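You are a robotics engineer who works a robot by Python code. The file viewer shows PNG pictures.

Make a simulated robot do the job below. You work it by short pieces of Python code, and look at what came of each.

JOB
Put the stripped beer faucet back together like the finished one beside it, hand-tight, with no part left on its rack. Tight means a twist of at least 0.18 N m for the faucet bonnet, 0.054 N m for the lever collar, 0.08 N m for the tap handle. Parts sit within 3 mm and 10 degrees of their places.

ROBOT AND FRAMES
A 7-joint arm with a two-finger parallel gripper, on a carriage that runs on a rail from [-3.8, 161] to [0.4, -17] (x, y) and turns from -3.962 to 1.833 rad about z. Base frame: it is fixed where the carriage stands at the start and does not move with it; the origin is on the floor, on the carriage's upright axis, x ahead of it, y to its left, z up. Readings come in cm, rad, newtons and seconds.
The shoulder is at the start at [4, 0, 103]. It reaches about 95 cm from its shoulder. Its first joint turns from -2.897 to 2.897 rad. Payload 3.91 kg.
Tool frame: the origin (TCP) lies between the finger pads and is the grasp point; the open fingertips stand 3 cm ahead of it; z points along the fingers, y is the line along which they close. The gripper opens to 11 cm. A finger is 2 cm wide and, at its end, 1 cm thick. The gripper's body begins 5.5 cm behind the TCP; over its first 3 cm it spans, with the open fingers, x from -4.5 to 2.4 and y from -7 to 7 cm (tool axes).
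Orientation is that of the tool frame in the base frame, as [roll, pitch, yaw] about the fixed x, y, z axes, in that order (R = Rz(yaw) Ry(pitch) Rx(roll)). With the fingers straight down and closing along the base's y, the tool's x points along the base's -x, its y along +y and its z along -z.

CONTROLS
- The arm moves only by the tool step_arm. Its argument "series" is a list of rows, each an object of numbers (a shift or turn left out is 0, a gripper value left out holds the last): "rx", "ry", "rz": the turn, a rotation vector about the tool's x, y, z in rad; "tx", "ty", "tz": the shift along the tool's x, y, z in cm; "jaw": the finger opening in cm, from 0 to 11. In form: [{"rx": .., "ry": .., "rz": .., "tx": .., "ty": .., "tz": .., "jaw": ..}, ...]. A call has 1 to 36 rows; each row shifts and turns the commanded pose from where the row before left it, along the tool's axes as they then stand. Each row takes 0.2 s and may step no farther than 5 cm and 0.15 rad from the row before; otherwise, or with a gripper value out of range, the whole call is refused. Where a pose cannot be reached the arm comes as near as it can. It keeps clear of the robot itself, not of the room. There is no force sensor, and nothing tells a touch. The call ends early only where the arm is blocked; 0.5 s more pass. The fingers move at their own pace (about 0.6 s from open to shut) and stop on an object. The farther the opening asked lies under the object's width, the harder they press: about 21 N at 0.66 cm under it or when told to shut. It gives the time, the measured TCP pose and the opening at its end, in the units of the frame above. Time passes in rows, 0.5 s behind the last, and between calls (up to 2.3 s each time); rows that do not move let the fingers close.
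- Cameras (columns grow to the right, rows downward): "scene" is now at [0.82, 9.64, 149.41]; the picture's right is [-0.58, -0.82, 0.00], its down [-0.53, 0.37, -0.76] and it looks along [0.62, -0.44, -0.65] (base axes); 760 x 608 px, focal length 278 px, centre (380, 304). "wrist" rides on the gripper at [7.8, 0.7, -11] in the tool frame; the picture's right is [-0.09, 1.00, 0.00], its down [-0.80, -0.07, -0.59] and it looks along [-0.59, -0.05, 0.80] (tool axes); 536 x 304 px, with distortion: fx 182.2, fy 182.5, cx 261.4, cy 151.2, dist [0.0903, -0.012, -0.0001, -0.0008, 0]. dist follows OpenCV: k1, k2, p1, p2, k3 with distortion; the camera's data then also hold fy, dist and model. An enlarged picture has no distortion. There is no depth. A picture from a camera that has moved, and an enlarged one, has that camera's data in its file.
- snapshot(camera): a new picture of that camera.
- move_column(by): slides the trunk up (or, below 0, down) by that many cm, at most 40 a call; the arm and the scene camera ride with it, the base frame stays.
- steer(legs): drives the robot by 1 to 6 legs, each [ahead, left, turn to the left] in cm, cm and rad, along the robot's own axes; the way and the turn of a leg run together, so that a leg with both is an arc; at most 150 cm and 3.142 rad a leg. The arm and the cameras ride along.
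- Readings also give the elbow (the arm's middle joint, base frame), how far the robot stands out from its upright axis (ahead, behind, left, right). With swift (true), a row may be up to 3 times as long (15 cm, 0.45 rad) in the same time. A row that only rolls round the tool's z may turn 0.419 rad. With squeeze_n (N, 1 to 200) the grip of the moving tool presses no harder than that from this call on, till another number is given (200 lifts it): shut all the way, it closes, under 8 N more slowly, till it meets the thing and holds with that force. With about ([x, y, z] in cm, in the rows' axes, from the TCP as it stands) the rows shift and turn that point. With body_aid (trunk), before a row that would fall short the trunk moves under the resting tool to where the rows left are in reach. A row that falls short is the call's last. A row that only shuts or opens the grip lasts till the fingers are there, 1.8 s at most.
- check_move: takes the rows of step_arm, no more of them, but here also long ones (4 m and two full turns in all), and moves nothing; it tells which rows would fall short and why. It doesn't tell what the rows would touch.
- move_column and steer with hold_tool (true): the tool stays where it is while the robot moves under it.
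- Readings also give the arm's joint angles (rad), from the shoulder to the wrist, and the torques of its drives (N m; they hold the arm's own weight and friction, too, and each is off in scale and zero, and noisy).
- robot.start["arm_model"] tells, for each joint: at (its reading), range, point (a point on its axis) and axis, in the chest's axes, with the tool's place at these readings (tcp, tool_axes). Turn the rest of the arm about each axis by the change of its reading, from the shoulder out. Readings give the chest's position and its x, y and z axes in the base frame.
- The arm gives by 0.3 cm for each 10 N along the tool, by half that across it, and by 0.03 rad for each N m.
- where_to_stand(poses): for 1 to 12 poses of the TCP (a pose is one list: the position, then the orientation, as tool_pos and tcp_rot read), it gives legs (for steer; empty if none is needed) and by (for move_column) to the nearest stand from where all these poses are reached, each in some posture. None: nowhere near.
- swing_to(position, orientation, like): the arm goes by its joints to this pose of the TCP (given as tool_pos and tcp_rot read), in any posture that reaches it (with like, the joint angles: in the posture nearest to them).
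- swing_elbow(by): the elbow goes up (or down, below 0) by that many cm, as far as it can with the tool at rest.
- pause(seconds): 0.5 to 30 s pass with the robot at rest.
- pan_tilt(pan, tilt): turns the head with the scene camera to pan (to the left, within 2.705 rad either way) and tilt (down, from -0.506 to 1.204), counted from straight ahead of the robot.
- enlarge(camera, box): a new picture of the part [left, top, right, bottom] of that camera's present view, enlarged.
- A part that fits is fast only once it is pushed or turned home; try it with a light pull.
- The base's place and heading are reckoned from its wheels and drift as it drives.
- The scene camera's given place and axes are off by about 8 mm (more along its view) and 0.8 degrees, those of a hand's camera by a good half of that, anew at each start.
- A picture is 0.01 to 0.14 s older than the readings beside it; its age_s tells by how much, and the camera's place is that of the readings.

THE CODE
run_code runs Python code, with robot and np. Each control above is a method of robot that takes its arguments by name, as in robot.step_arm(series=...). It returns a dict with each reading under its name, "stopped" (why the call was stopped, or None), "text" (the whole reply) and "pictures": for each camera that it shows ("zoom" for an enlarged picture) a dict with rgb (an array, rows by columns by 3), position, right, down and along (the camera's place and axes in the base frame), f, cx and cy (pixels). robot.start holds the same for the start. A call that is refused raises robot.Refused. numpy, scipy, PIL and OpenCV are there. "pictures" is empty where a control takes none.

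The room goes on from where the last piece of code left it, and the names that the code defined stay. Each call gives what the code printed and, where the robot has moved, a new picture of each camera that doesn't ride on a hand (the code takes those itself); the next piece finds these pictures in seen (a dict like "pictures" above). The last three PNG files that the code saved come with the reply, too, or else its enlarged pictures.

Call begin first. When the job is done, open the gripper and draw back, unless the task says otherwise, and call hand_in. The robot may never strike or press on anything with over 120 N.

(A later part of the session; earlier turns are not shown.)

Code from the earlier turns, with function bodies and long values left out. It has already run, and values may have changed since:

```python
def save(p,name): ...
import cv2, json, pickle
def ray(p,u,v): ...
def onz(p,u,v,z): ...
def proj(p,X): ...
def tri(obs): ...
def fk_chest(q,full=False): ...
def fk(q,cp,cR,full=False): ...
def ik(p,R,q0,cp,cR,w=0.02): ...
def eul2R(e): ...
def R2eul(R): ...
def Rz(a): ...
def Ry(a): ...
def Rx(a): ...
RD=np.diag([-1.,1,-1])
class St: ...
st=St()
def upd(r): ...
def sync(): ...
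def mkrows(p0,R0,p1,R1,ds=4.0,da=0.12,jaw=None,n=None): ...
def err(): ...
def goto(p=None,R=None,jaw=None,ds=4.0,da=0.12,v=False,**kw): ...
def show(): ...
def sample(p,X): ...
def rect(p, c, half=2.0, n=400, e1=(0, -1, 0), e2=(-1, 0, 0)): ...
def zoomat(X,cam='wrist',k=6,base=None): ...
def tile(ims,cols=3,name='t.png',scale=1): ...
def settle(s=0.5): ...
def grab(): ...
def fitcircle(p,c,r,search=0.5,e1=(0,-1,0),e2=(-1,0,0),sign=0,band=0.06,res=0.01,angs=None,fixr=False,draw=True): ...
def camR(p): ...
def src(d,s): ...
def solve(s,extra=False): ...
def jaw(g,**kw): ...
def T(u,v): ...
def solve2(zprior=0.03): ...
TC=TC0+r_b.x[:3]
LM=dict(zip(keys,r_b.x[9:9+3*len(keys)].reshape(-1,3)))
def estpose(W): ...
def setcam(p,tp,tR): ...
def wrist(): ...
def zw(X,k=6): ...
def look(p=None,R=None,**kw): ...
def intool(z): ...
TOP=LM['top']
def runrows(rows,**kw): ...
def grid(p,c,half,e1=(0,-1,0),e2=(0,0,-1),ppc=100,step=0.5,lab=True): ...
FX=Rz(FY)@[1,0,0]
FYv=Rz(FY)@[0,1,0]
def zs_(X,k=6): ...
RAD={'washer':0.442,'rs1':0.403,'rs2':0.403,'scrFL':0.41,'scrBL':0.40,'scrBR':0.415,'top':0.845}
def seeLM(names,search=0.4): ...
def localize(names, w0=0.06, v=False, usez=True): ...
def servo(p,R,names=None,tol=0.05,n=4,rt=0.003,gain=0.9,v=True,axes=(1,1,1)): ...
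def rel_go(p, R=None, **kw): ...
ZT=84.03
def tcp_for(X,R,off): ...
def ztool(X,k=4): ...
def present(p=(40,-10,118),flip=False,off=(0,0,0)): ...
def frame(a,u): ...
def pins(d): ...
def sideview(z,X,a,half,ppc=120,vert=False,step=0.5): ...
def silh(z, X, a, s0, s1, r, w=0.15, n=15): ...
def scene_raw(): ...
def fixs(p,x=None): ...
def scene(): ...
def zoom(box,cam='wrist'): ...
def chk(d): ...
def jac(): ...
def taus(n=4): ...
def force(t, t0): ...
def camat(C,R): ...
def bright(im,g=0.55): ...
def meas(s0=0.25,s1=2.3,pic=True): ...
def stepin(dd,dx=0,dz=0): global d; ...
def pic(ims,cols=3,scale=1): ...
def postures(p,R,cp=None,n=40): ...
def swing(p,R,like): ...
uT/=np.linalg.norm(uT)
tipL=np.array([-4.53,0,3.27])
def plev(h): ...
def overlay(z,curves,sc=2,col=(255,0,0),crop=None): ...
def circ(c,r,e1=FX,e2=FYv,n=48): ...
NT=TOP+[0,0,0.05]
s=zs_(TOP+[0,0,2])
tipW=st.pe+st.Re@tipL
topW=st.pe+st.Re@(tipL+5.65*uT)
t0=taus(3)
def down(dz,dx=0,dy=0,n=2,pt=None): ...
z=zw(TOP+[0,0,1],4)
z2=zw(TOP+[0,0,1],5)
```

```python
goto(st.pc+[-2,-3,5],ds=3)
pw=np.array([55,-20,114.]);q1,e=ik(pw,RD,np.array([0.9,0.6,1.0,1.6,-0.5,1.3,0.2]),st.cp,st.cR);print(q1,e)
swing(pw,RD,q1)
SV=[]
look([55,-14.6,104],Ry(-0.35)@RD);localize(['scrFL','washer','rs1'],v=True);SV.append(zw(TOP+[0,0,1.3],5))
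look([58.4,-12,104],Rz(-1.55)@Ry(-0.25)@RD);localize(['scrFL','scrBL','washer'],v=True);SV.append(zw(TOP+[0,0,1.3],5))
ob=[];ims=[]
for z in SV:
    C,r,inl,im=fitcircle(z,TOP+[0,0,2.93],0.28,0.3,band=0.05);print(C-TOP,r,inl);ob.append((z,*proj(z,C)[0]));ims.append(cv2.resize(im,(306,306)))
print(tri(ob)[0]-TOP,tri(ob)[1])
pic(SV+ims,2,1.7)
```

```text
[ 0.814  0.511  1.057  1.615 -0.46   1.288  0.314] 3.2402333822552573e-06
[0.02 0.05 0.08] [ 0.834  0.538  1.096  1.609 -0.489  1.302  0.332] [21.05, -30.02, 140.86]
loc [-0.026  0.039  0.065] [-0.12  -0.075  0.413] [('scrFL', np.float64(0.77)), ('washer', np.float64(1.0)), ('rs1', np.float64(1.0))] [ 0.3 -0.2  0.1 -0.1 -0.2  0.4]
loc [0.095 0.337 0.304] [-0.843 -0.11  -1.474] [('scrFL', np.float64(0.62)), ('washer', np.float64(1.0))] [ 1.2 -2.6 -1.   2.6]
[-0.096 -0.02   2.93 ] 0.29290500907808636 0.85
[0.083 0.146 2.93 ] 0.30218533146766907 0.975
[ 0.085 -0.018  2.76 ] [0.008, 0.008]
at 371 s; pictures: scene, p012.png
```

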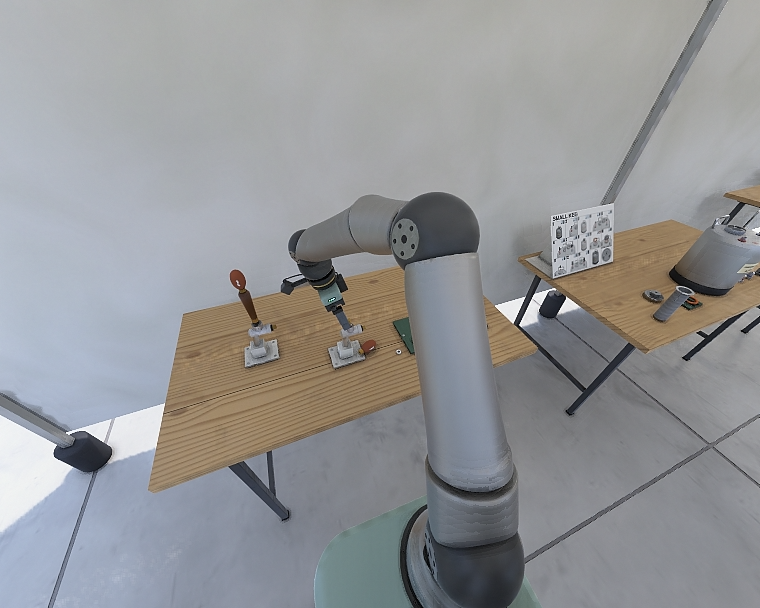

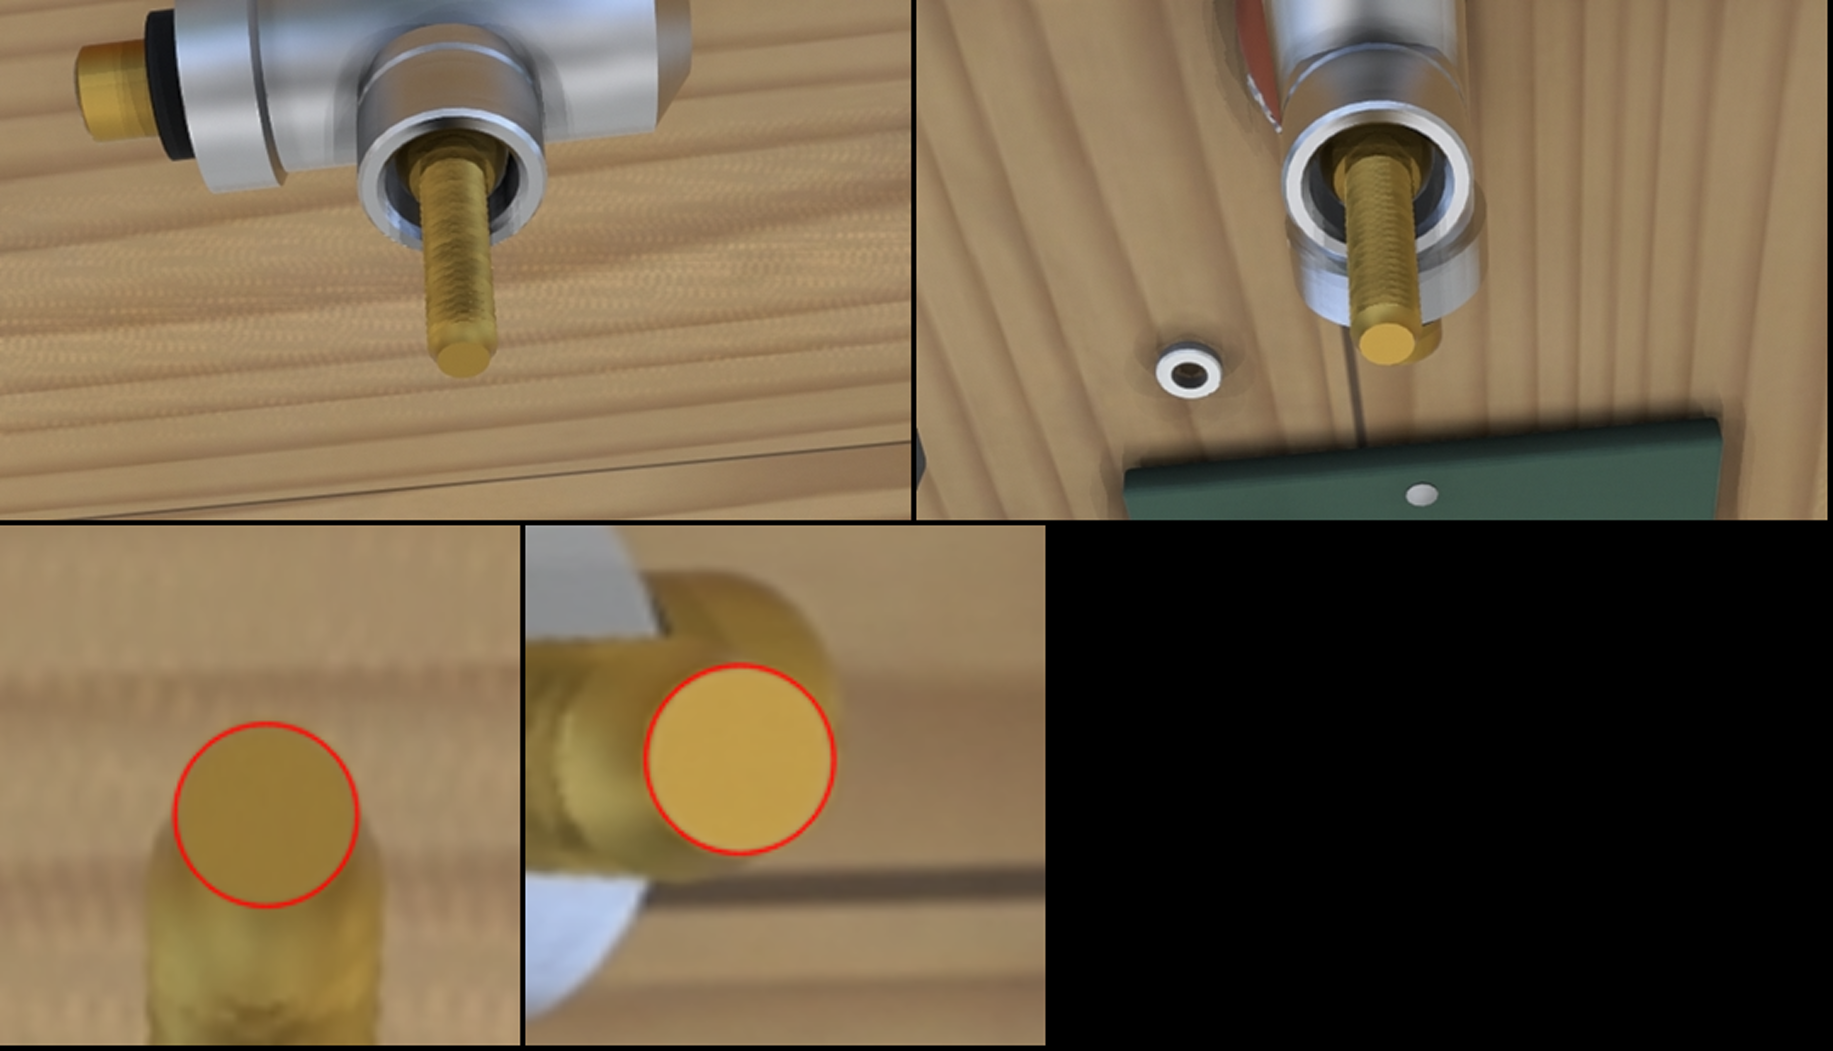

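```python
ob=[];ims=[]
for z in SV:
    C0,r0,inl0,im0=fitcircle(z,NT,0.9,0.4,band=0.04);print('rim',C0-NT,r0,inl0)
    z2=dict(z);z2['position']=z['position']-(C0-NT)
    C,r,inl,im=fitcircle(z2,TOP+[0,0,2.85],0.29,0.3,band=0.05);print(C-TOP,r,inl);ob.append((z2,*proj(z2,C)[0]));ims+=[cv2.resize(im0,(450,450)),cv2.resize(im,(450,450))]
print(tri(ob)[0]-TOP,tri(ob)[1])
pic(ims,4)
```

```text
rim [ 0.039 -0.024  0.   ] 0.9142250776436244 0.7916666666666666
[-0.046  0.002  2.85 ] 0.2949264833716354 0.8666666666666667
rim [0.081 0.079 0.   ] 0.9318301369959372 0.8833333333333333
[ 0.001 -0.005  2.85 ] 0.3040686133818931 0.9666666666666667
[-0.006 -0.007  2.829] [0.014, 0.014]
at 371 s; pictures: p013.png
```

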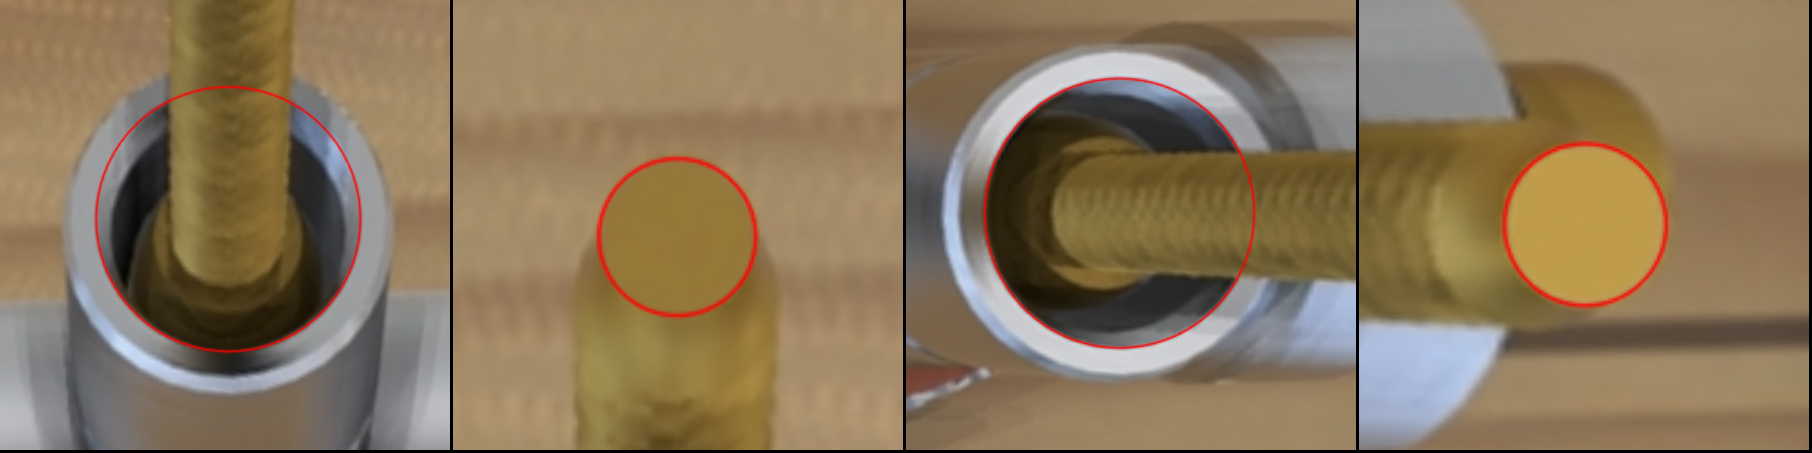

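```python
STUD=TOP+[0,0,2.83]
goto([56,-22,106],Rz(-0.6)@RD,jaw=2.6)
WA=LM['washer'].copy()
goto([WA[0],WA[1],96],RD);look();pg=np.array([WA[0],WA[1],ZT+3]);rel_go(pg+[0,0,2],RD,ds=1.5);servo(pg+[0,0,2],RD,['washer'],tol=0.05,n=2,rt=0.006)
z=zw(WA);C,r,inl,im=fitcircle(z,WA,0.76,0.1,band=0.06);print(C,r,inl);pic([z,cv2.resize(im,(306,306))],2,2)
```

```text
servo 2 at [ 53.51  -28.578  89.054] err [ 0.028 -0.051  0.024] [-1.555 -2.084 -4.101]
[ 53.456 -28.53   84.429] 0.773435423561244 0.925
at 379 s; pictures: scene, p014.png
```

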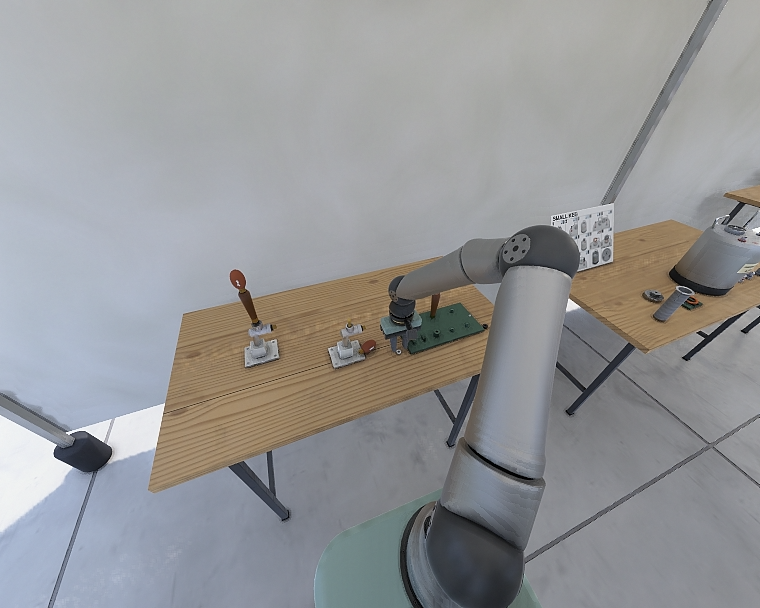

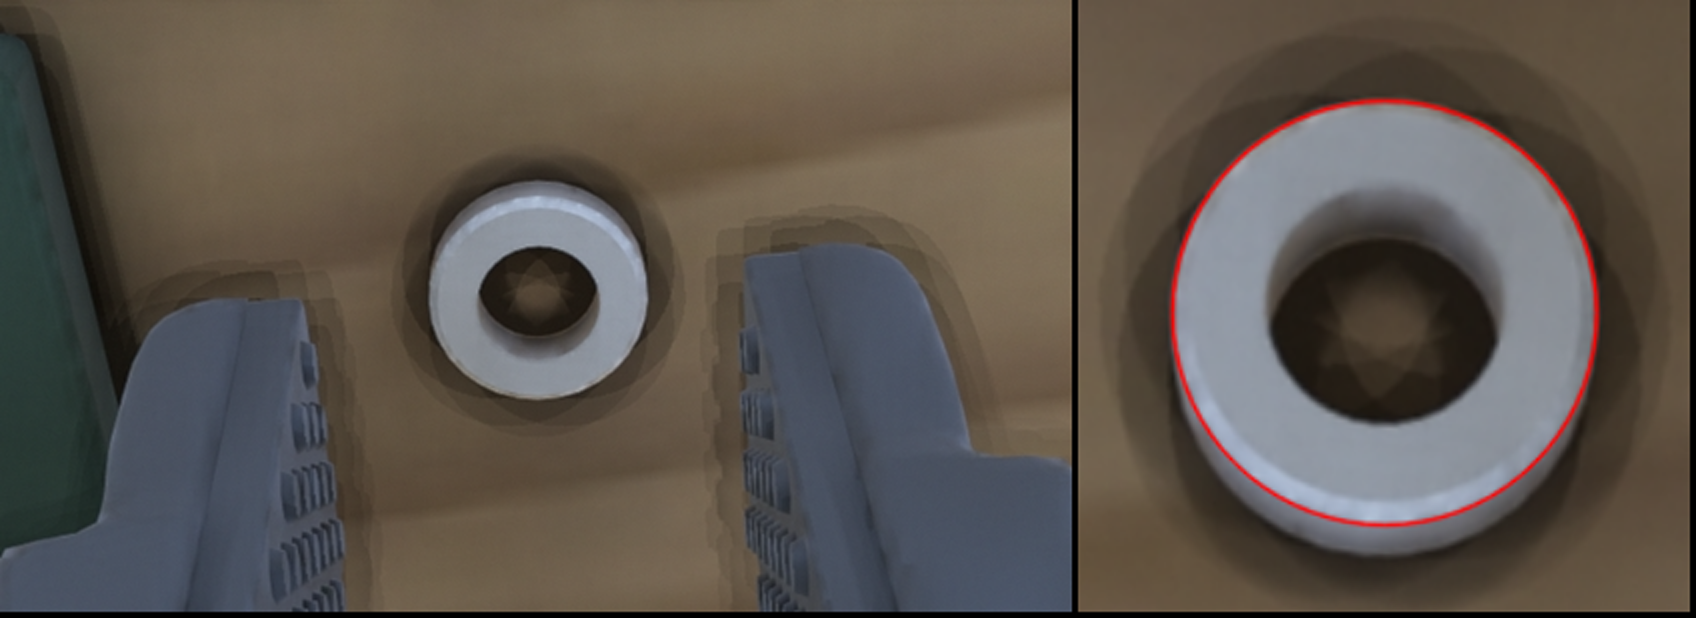

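```python
rel_go(pg+[0,0,0.35],RD,ds=0.8);t0=taus(3);wrist();localize(['washer'])
def touch(step=0.1,n=8,lim=2.5,names=None):
    for i in range(n):
        goto(st.pc+[0,0,-step],ds=0.1);f=force(taus(2),t0);wrist()
        if names:localize(names)
        print(st.pe,f)
        if f[2]<-lim:break
    return f
touch(names=['washer'])
```

```text
[ 53.404 -28.567  87.236] [-0.017  0.208  0.52 ]
[ 53.303 -28.53   87.151] [-0.09  -0.064  0.134]
[ 53.307 -28.441  87.119] [ 0.22   0.321 -0.068]
[ 53.306 -28.441  87.101] [ 0.094  0.277 -2.053]
[ 53.38  -28.464  87.071] [ 1.711 -0.134 -2.594]
at 389 s; pictures: scene, 1060_zoom.png, 1065_zoom.png, 1070_zoom.png
```

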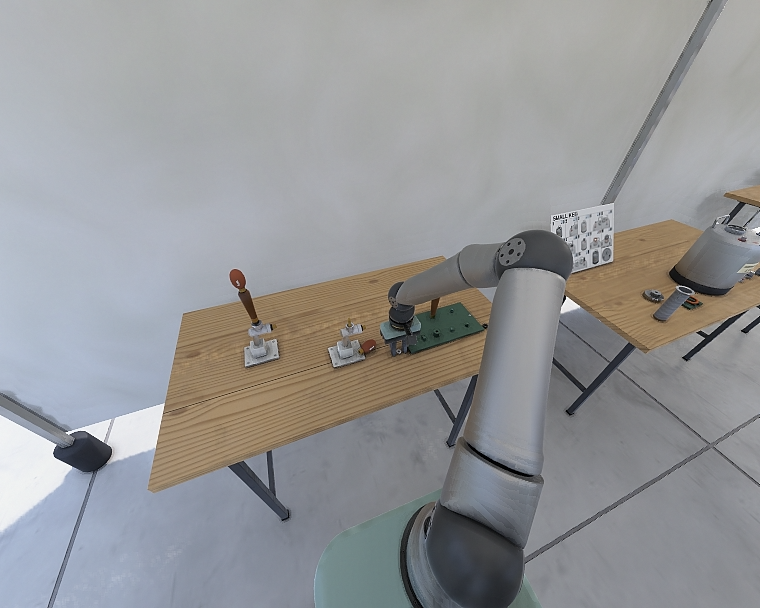

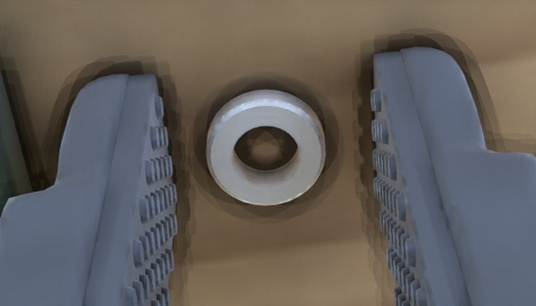

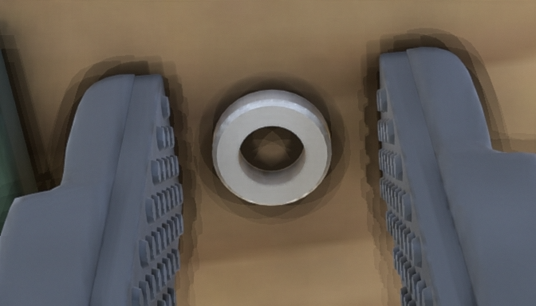

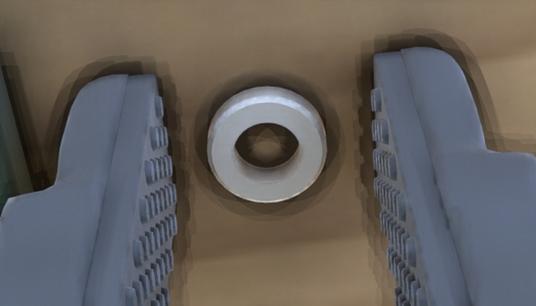

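```python
goto(st.pc+[0.08,-0.03,0.24],ds=0.12);print(force(taus(2),t0));wrist();localize(['washer']);print(st.pe)
print(jaw(0,squeeze_n=10));look()
goto(st.pc+[0,0,3],ds=0.6);look();z=intool(ztool([0,0,2.7],6))
C,r,inl,im=fitcircle(z,[0,0,2.62],0.442,0.3,e1=(0,1,0),e2=(-1,0,0),band=0.05);print(C,r,inl);pic([z,cv2.resize(im,(306,306))],2,2);show()
```

```text
[-0.043 -0.091 -0.009]
[ 53.478 -28.491  87.17 ]
1.45
[0.057 0.005 2.62 ] 0.434422697718073 0.9166666666666666
p [ 53.42 -28.61  90.08] e [ 0.009 -0.174 -0.056] [-0.004 -0.006 -0.003] gap 1.45 q [ 0.819  0.81   0.785  1.855 -0.784  0.815  0.375] tau [ -0.02 -19.51   4.91  -4.3   -0.06   0.07   0.01]
at 394 s; pictures: scene, p015.png
```

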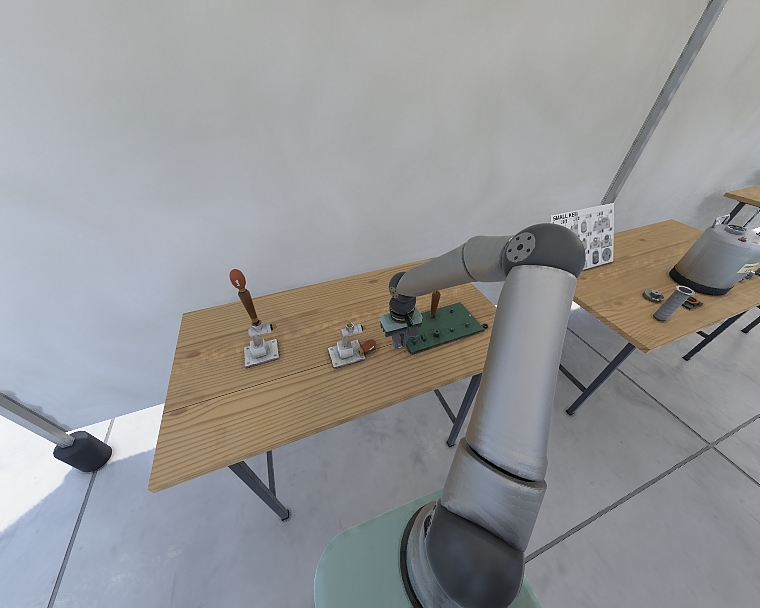

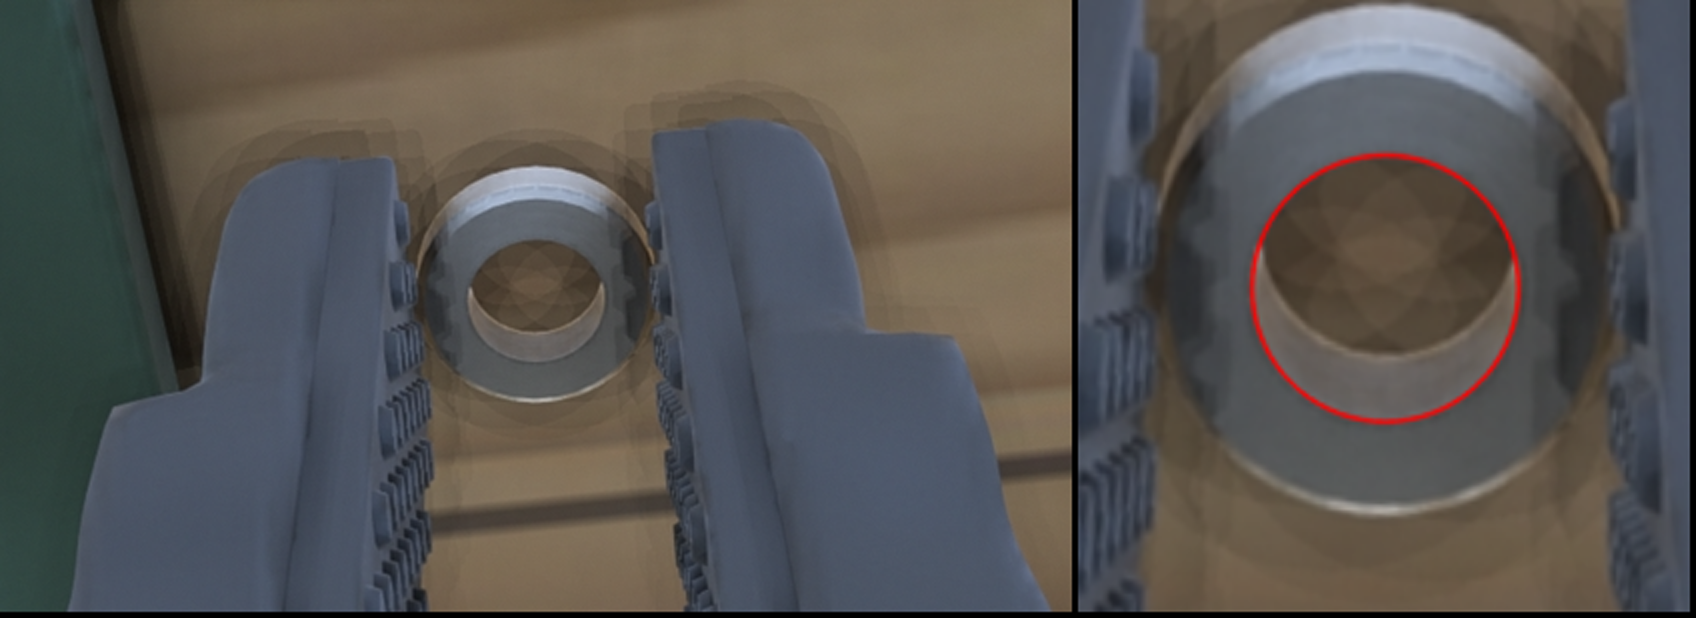

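```python
LM['stud']=STUD.copy();RAD['stud']=0.297;LM['rim']=NT.copy();RAD['rim']=0.912
LM['scrFR']=LM['scrFL']+LM['scrBR']-LM['scrBL'];RAD['scrFR']=0.41
def seeLM(names,search=0.3):
    o=[]
    for k in names:
        u,v=proj(st.W,LM[k])[0]
        if not(6<u<530 and 6<v<185):continue
        z=zw(LM[k]);C,r,inl,im=fitcircle(z,LM[k],RAD[k],search,sign=1 if k=='top' else 0,band=0.045 if k in('rim','stud') else 0.07)
        if abs(r-RAD[k])>0.035:inl=0
        o.append((k,C,r,inl,im))
    st.lm=o
    return o
offW=np.array([0.0,0.005,3.14])
def pover(X,off,R=RD):return tcp_for(X,R,off)
goto([54,-27,106],RD,ds=3);goto(pover(STUD+[0,0,3.5],offW),RD);look()
tg=pover(STUD+[0,0,2.3],offW);rel_go(tg,RD,ds=0.6);servo(tg,RD,['stud','scrFL','rs1'],tol=0.04,n=4,rt=0.006);localize(['stud','scrFL','rs1'],v=True)
scene();pic([zw(STUD,4),st.W,zs_(STUD)[ 'rgb'][150:456,112:648]]+[cv2.resize(x[4],(150,150)) for x in st.lm],2,1.5)
```

```text
servo 3 at [ 58.354 -14.607 104.657] err [ 0.009  0.017 -0.006] [-2.184 -2.861  4.674]
loc [0.006 0.01  0.022] [ 0.09  -0.062 -0.523] [('scrFL', np.float64(0.9)), ('rs1', np.float64(1.0))] [ 0.2  0.3 -0.2 -0.2]
at 403 s; pictures: scene, p016.png
```

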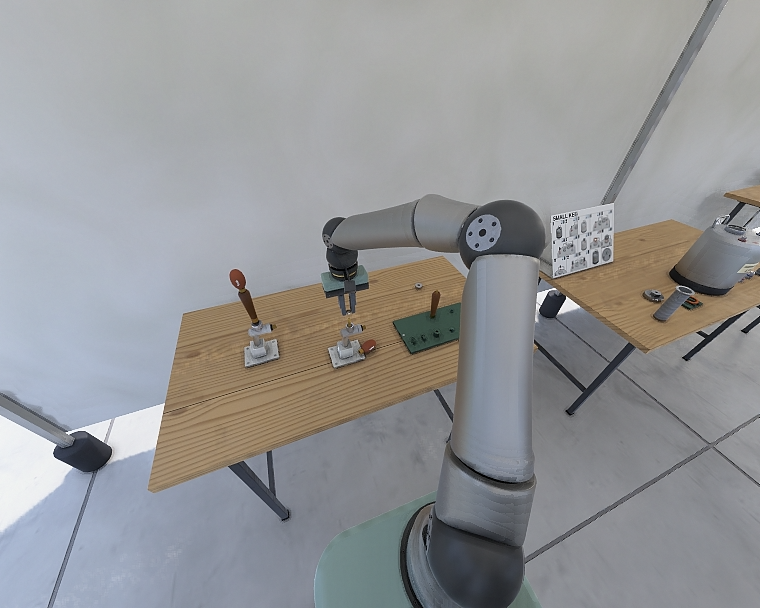

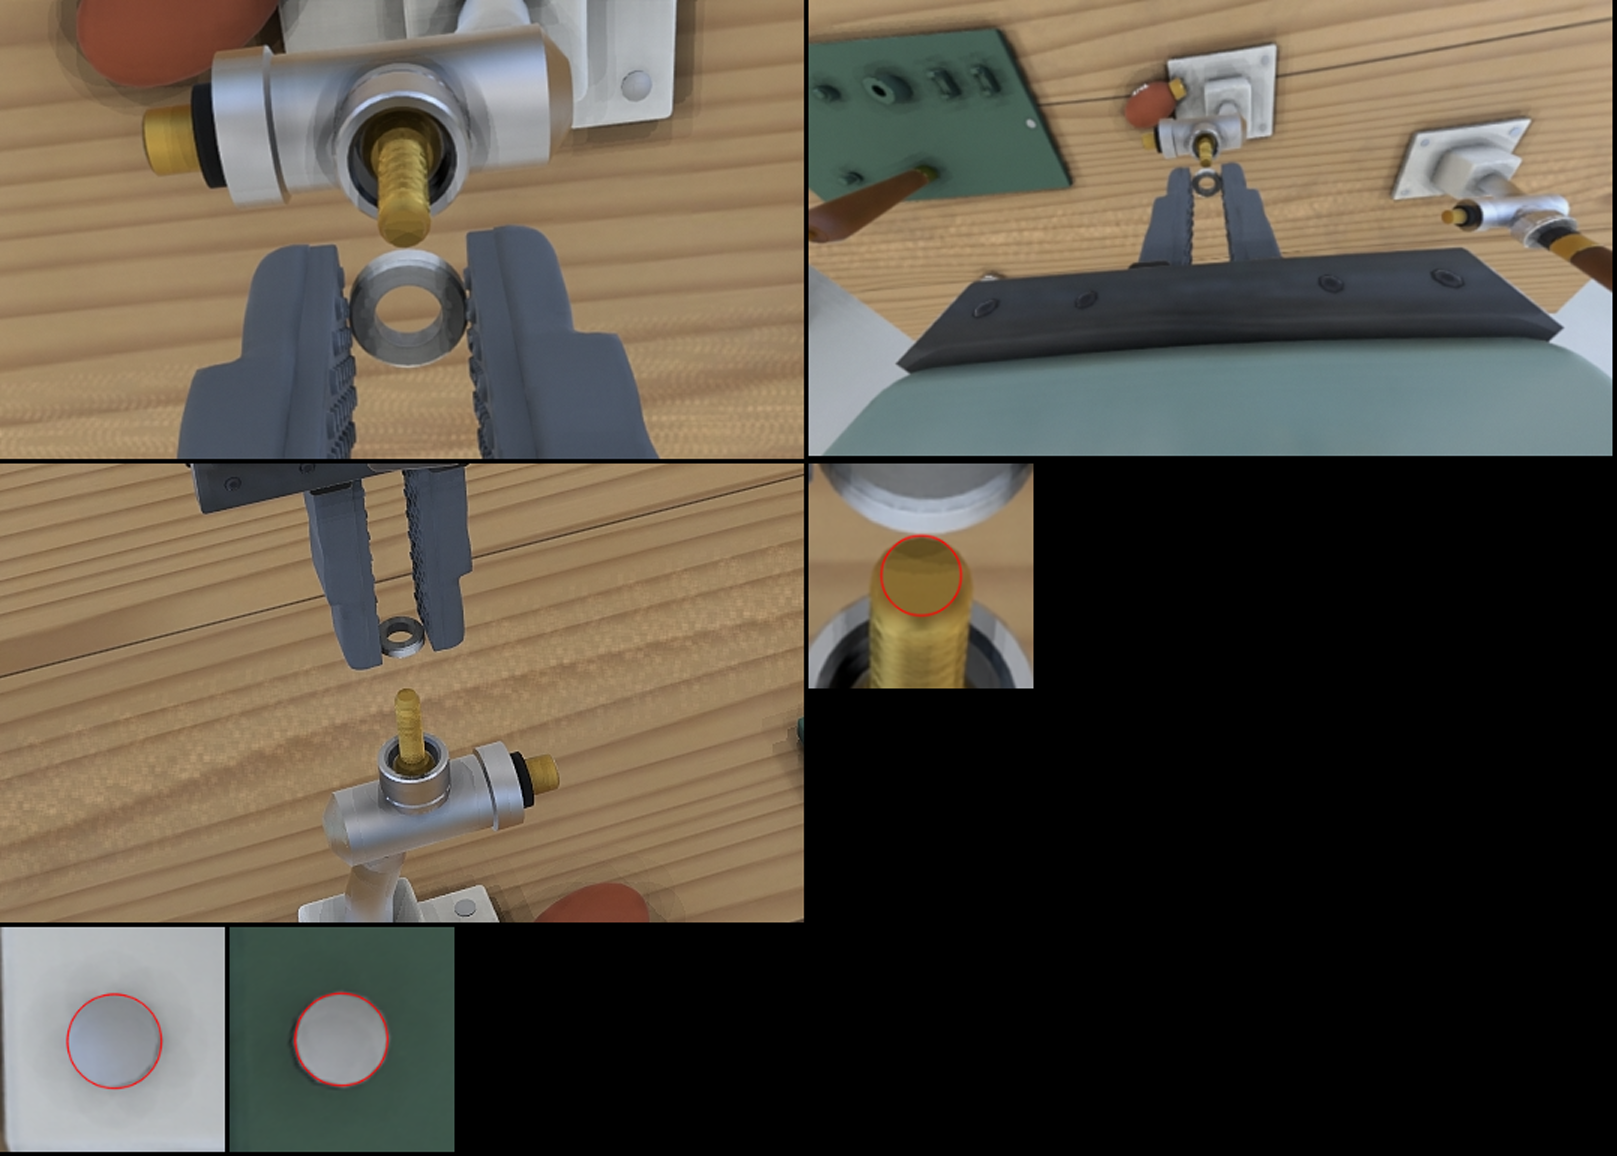

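```python
NM=['scrFL','scrBL','rs1']
tg=pover(STUD+[0,0,0.25],offW);rel_go(tg,RD,ds=0.5);servo(tg,RD,NM,tol=0.035,n=4,rt=0.008);t0=taus(3)
def lower(dz,off,names=NM,corr=True,ds=0.15,ref=None):
    ref=TOP if ref is None else ref
    e=(st.pe+st.Re@off-ref)[:2]
    goto(st.pc+np.r_[-0.6*e*(np.abs(e)>0.03) if corr else [0,0],-dz],ds=ds);f=force(taus(2),t0);wrist()
    if names:localize(names)
    print(st.pe+st.Re@off-ref,f);return f
for dz in [0.3,0.3,0.6,0.6,0.6,0.4]:
    f=lower(dz,offW)
    if f[2]<-2.5:break
scene();pic([zw(STUD-[0,0,1.5],4),zs_(STUD)['rgb'][190:496,112:648]],2,1.7)
```

```text
servo 4 at [ 58.302 -14.551 102.625] err [-0.043  0.074  0.013] [ 0.701  1.762 -2.027]
[ 0.005 -0.071  2.84 ] [-0.226 -0.093  0.187]
[ 0.014 -0.056  2.514] [-0.254 -0.288  0.211]
[0.061 0.018 1.945] [0.179 0.203 0.35 ]
[0.027 0.073 1.317] [ 0.65   2.673 -0.731]
[-0.008 -0.004  0.653] [-0.277 -0.136  0.609]
[ 0.036 -0.034  0.264] [-0.081 -0.667  0.493]
at 422 s; pictures: scene, p017.png
```

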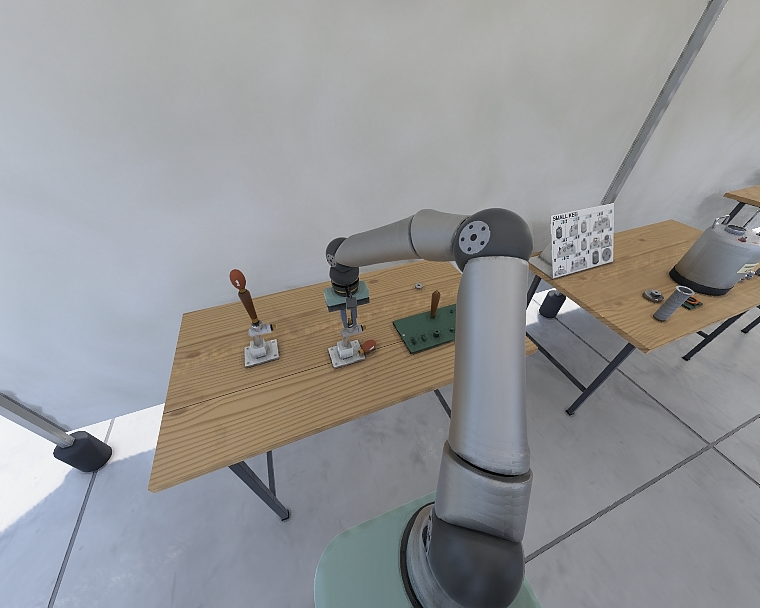

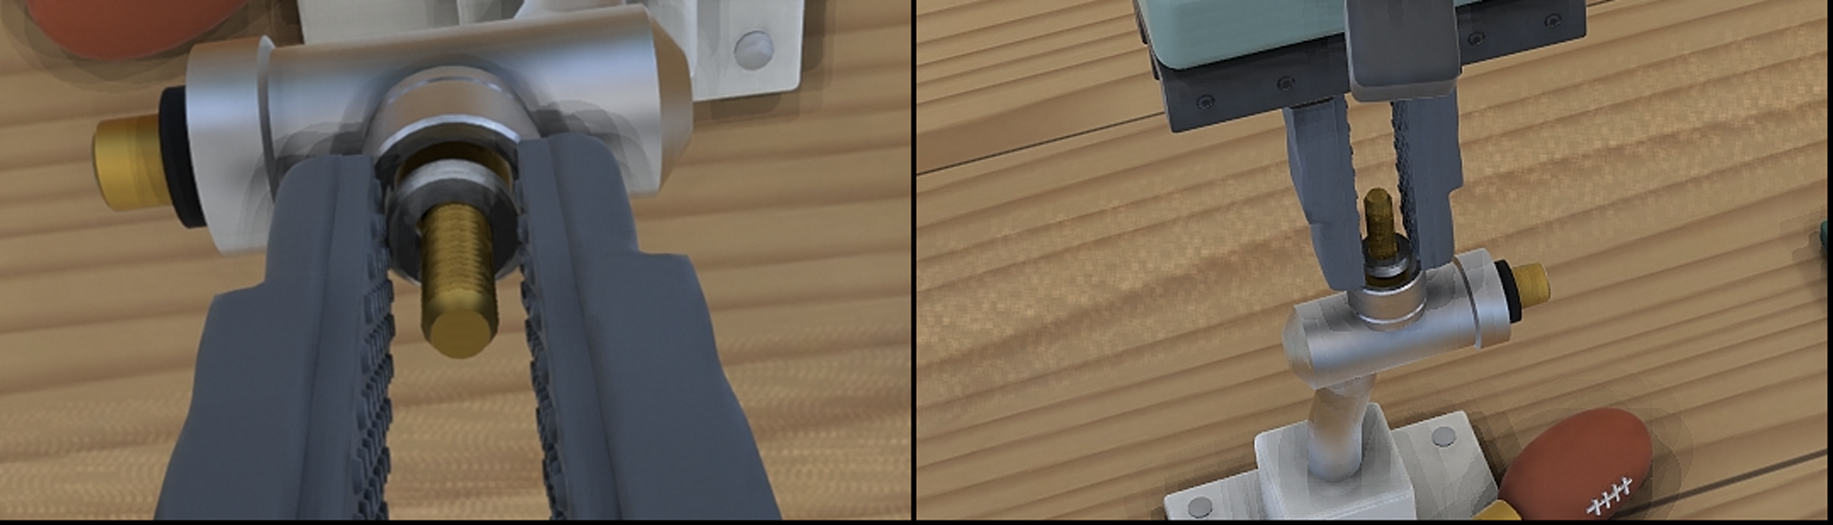

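```python
f=lower(0.15,offW);f=lower(0.12,offW)
jaw(1.9,squeeze_n=6);goto(st.pc+[0,0,0.8],ds=0.4);look();localize(NM);a=zw(TOP+[0,0,0.3],5)
C,r,inl,im=fitcircle(a,TOP+[0,0,0.35],0.72,0.2,band=0.06);print(C-TOP,r,inl)
jaw(1.0);t0=taus(3);wrist();localize(NM);tipT_=np.array([0,0,3.05])
for i in range(9):
    f=lower(0.15,tipT_,corr=False)
    if f[2]<-7:break
b=zw(TOP+[0,0,0.3],5)
goto(st.pc+[0,0,1],ds=0.5);jaw(3);goto(st.pc+[0,0,3.5],ds=1);look();localize(NM);c=zw(TOP+[0,0,0.3],6);scene()
pic([a,b,c,zs_(STUD)['rgb'][190:496,112:648]],2,1.7)
```

```text
[-0.019 -0.066  0.149] [ 0.375 -1.973  0.745]
[-0.019 -0.076  0.114] [-1.001 -3.242 -0.585]
[ 0.014 -0.063  0.35 ] 0.7165621851378666 0.5166666666666667
[-0.142 -0.061  0.823] [-0.061 -0.013  0.025]
[-0.131 -0.064  0.674] [-0.12   0.01   0.263]
[-0.146 -0.06   0.456] [-0.078 -0.033 -0.018]
[-0.05  -0.1    0.354] [-0.034 -0.314  0.271]
[-0.037 -0.099  0.341] [ 0.399  0.013 -4.544]
[-0.043 -0.085  0.369] [ 1.836  1.728 -9.302]
at 442 s; pictures: scene, p018.png
```

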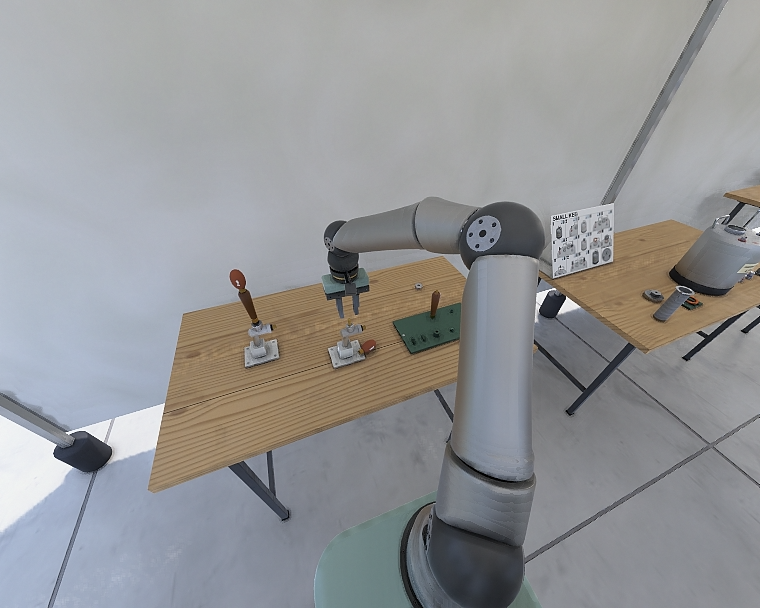

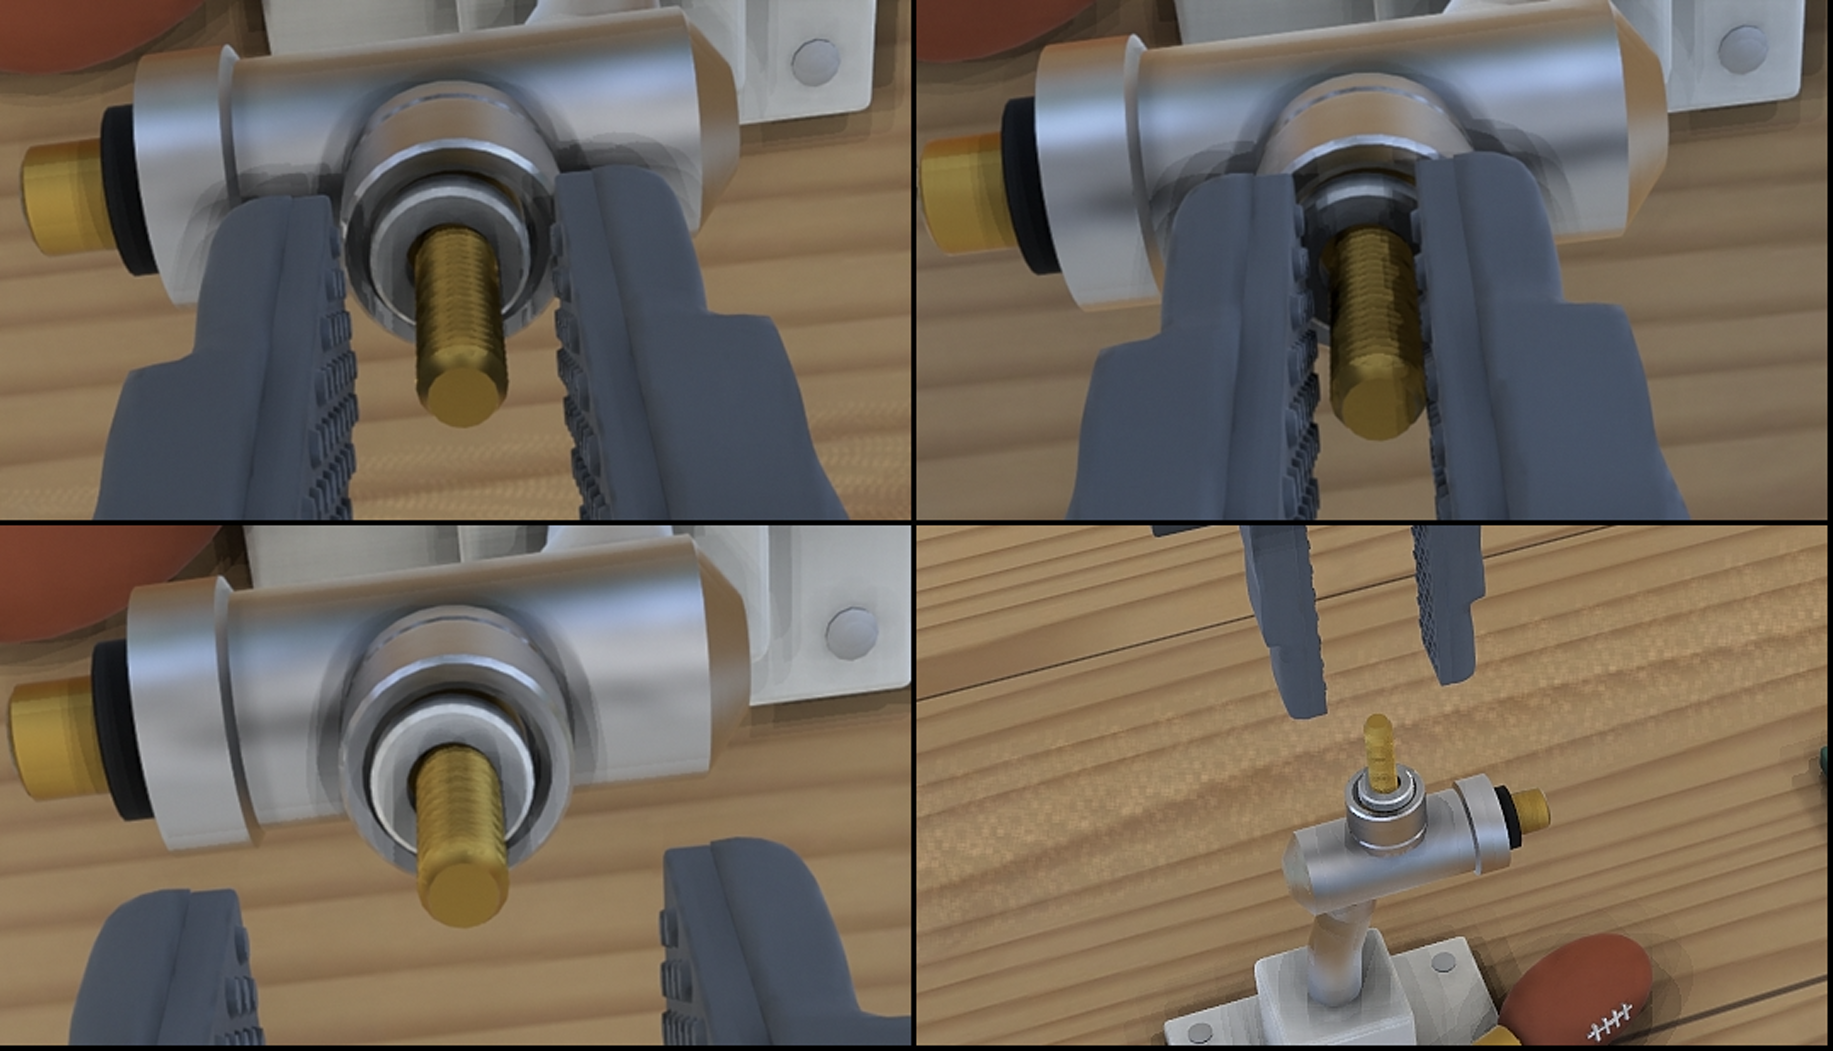

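```python
ZT=84.05
BN=np.array([81.27,-48.93,85.35])
Rb=Rz(-0.65)@Ry(-np.radians(33))@RD;offB=np.array([0.3,0,2.75])
pg=tcp_for(BN-[0,0,0.62],Rb,offB);print(pg,pg+Rb@[1,0,3],pg+Rb@TC)
goto([60,-24,106],Rz(-0.3)@RD,jaw=5)
goto([72,-38,103],Rb)
print(robot.check_move(series=mkrows(st.pc,st.Rc,pg+[0,0,8],Rb)+mkrows(pg+[0,0,8],Rb,pg,Rb))['text'])
look(pg+[0,0,8]-2*Rb[:,2]*[1,1,0],Rb);show();print(st.r['elbow'])
z=zw(BN,5);C,r,inl,im=fitcircle(z,BN,0.47,0.5,band=0.06);print(C,r,inl)
scene();pic([z,st.W,zs_([68,-45,95],4)],2,1.2)
```

```text
[ 80.278 -48.176  87.2  ] [ 80.911 -48.657  84.139] [ 71.483 -41.08   92.098]
every row is in reach
p [ 79.39 -47.96  95.27] e [-0.021 -0.443  0.07 ] [-0.007 -0.002 -0.002] gap 5.04 q [ 0.56   1.164  0.55   0.853 -0.946  0.759  0.749] tau [ -0.21 -29.12   3.14  -6.6   -0.34  -0.42  -0.04]
[35.8, -34.23, 120.95]
[ 81.349 -48.923  85.35 ] 0.4898510560212104 0.44166666666666665
at 446 s; pictures: scene, p019.png
```

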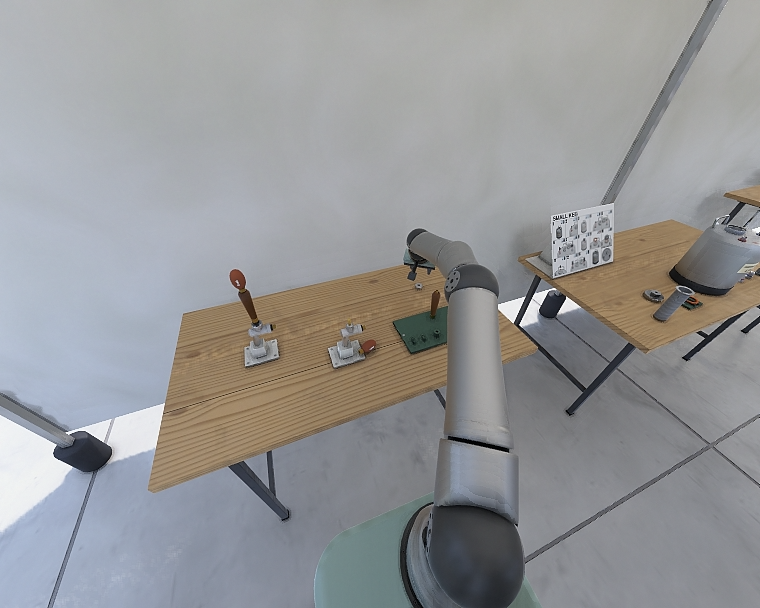

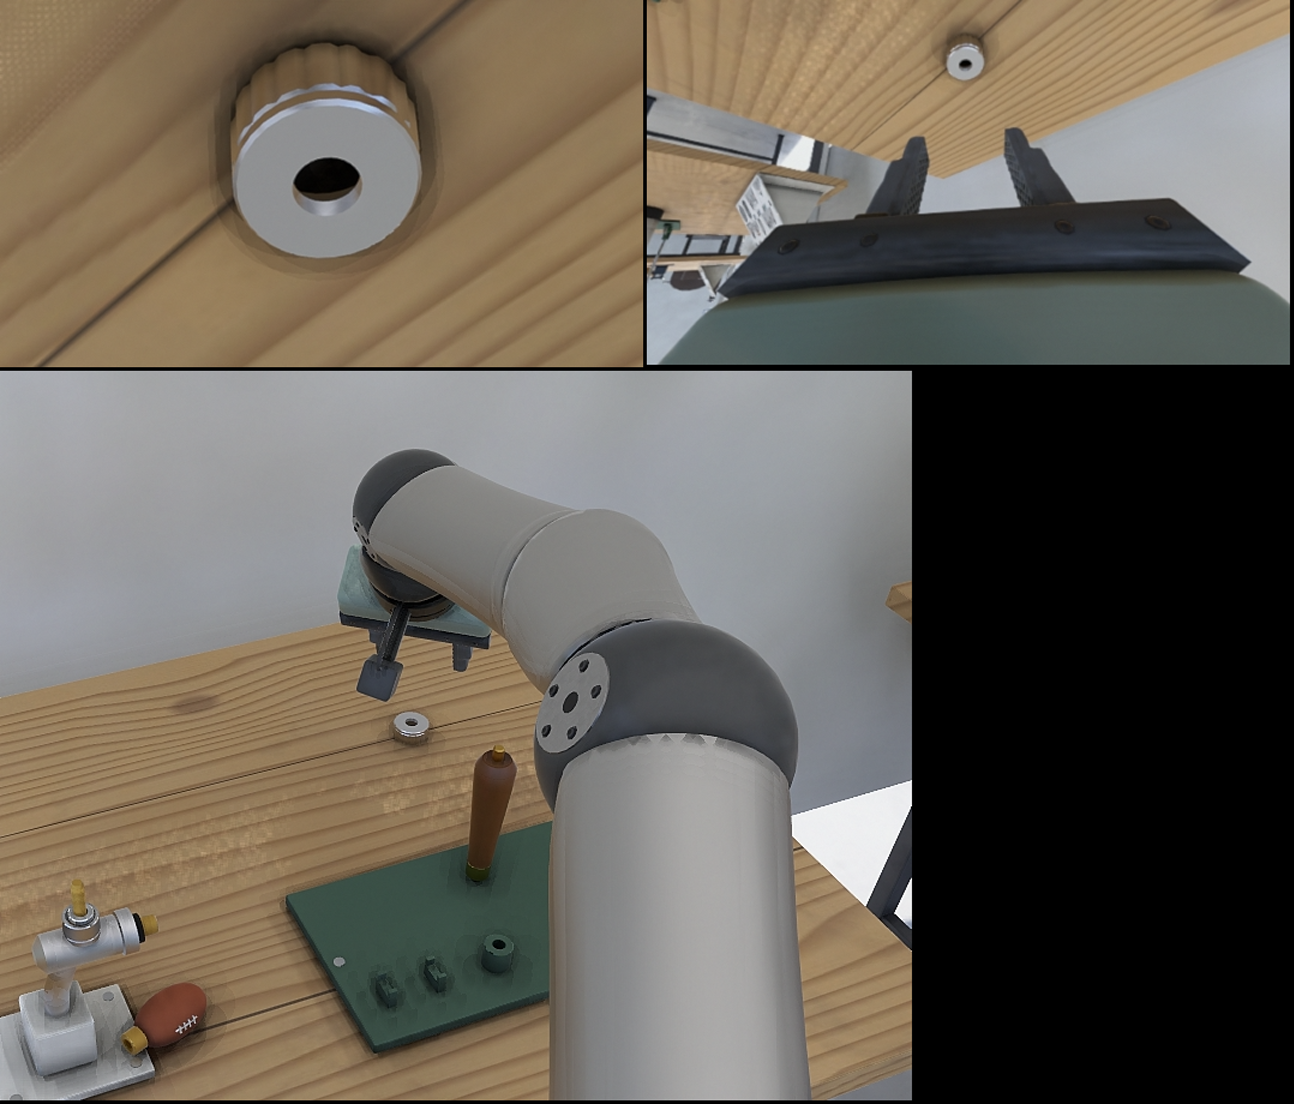

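```python
z1=z
pre=pg+[0,0,1.0]-2.0*Rb[:,2]
rel_go(pre,Rb,ds=1.5);servo(pre,Rb,tol=0.08,n=2,rt=0.01)
z=zw(BN,4);ob=[]
for k in (z1,z):
    C,r,inl,im=fitcircle(k,BN,1.38,0.6,band=0.08);print(C,r,inl);ob.append((k,*proj(k,C)[0]))
print(tri(ob));pic([z,cv2.resize(im,(306,306))],2,1.6)
```

```text
servo 2 at [ 79.494 -47.537  89.985] err [ 0.083 -0.021  0.108] [ 5.206  2.156 -3.532]
[ 81.34  -48.916  85.35 ] 1.458255515702761 0.6
[ 81.378 -48.963  85.35 ] 1.4144444456740843 0.65
(array([ 81.251, -48.855,  85.468]), [0.005, 0.005])
at 450 s; pictures: scene, p020.png
```

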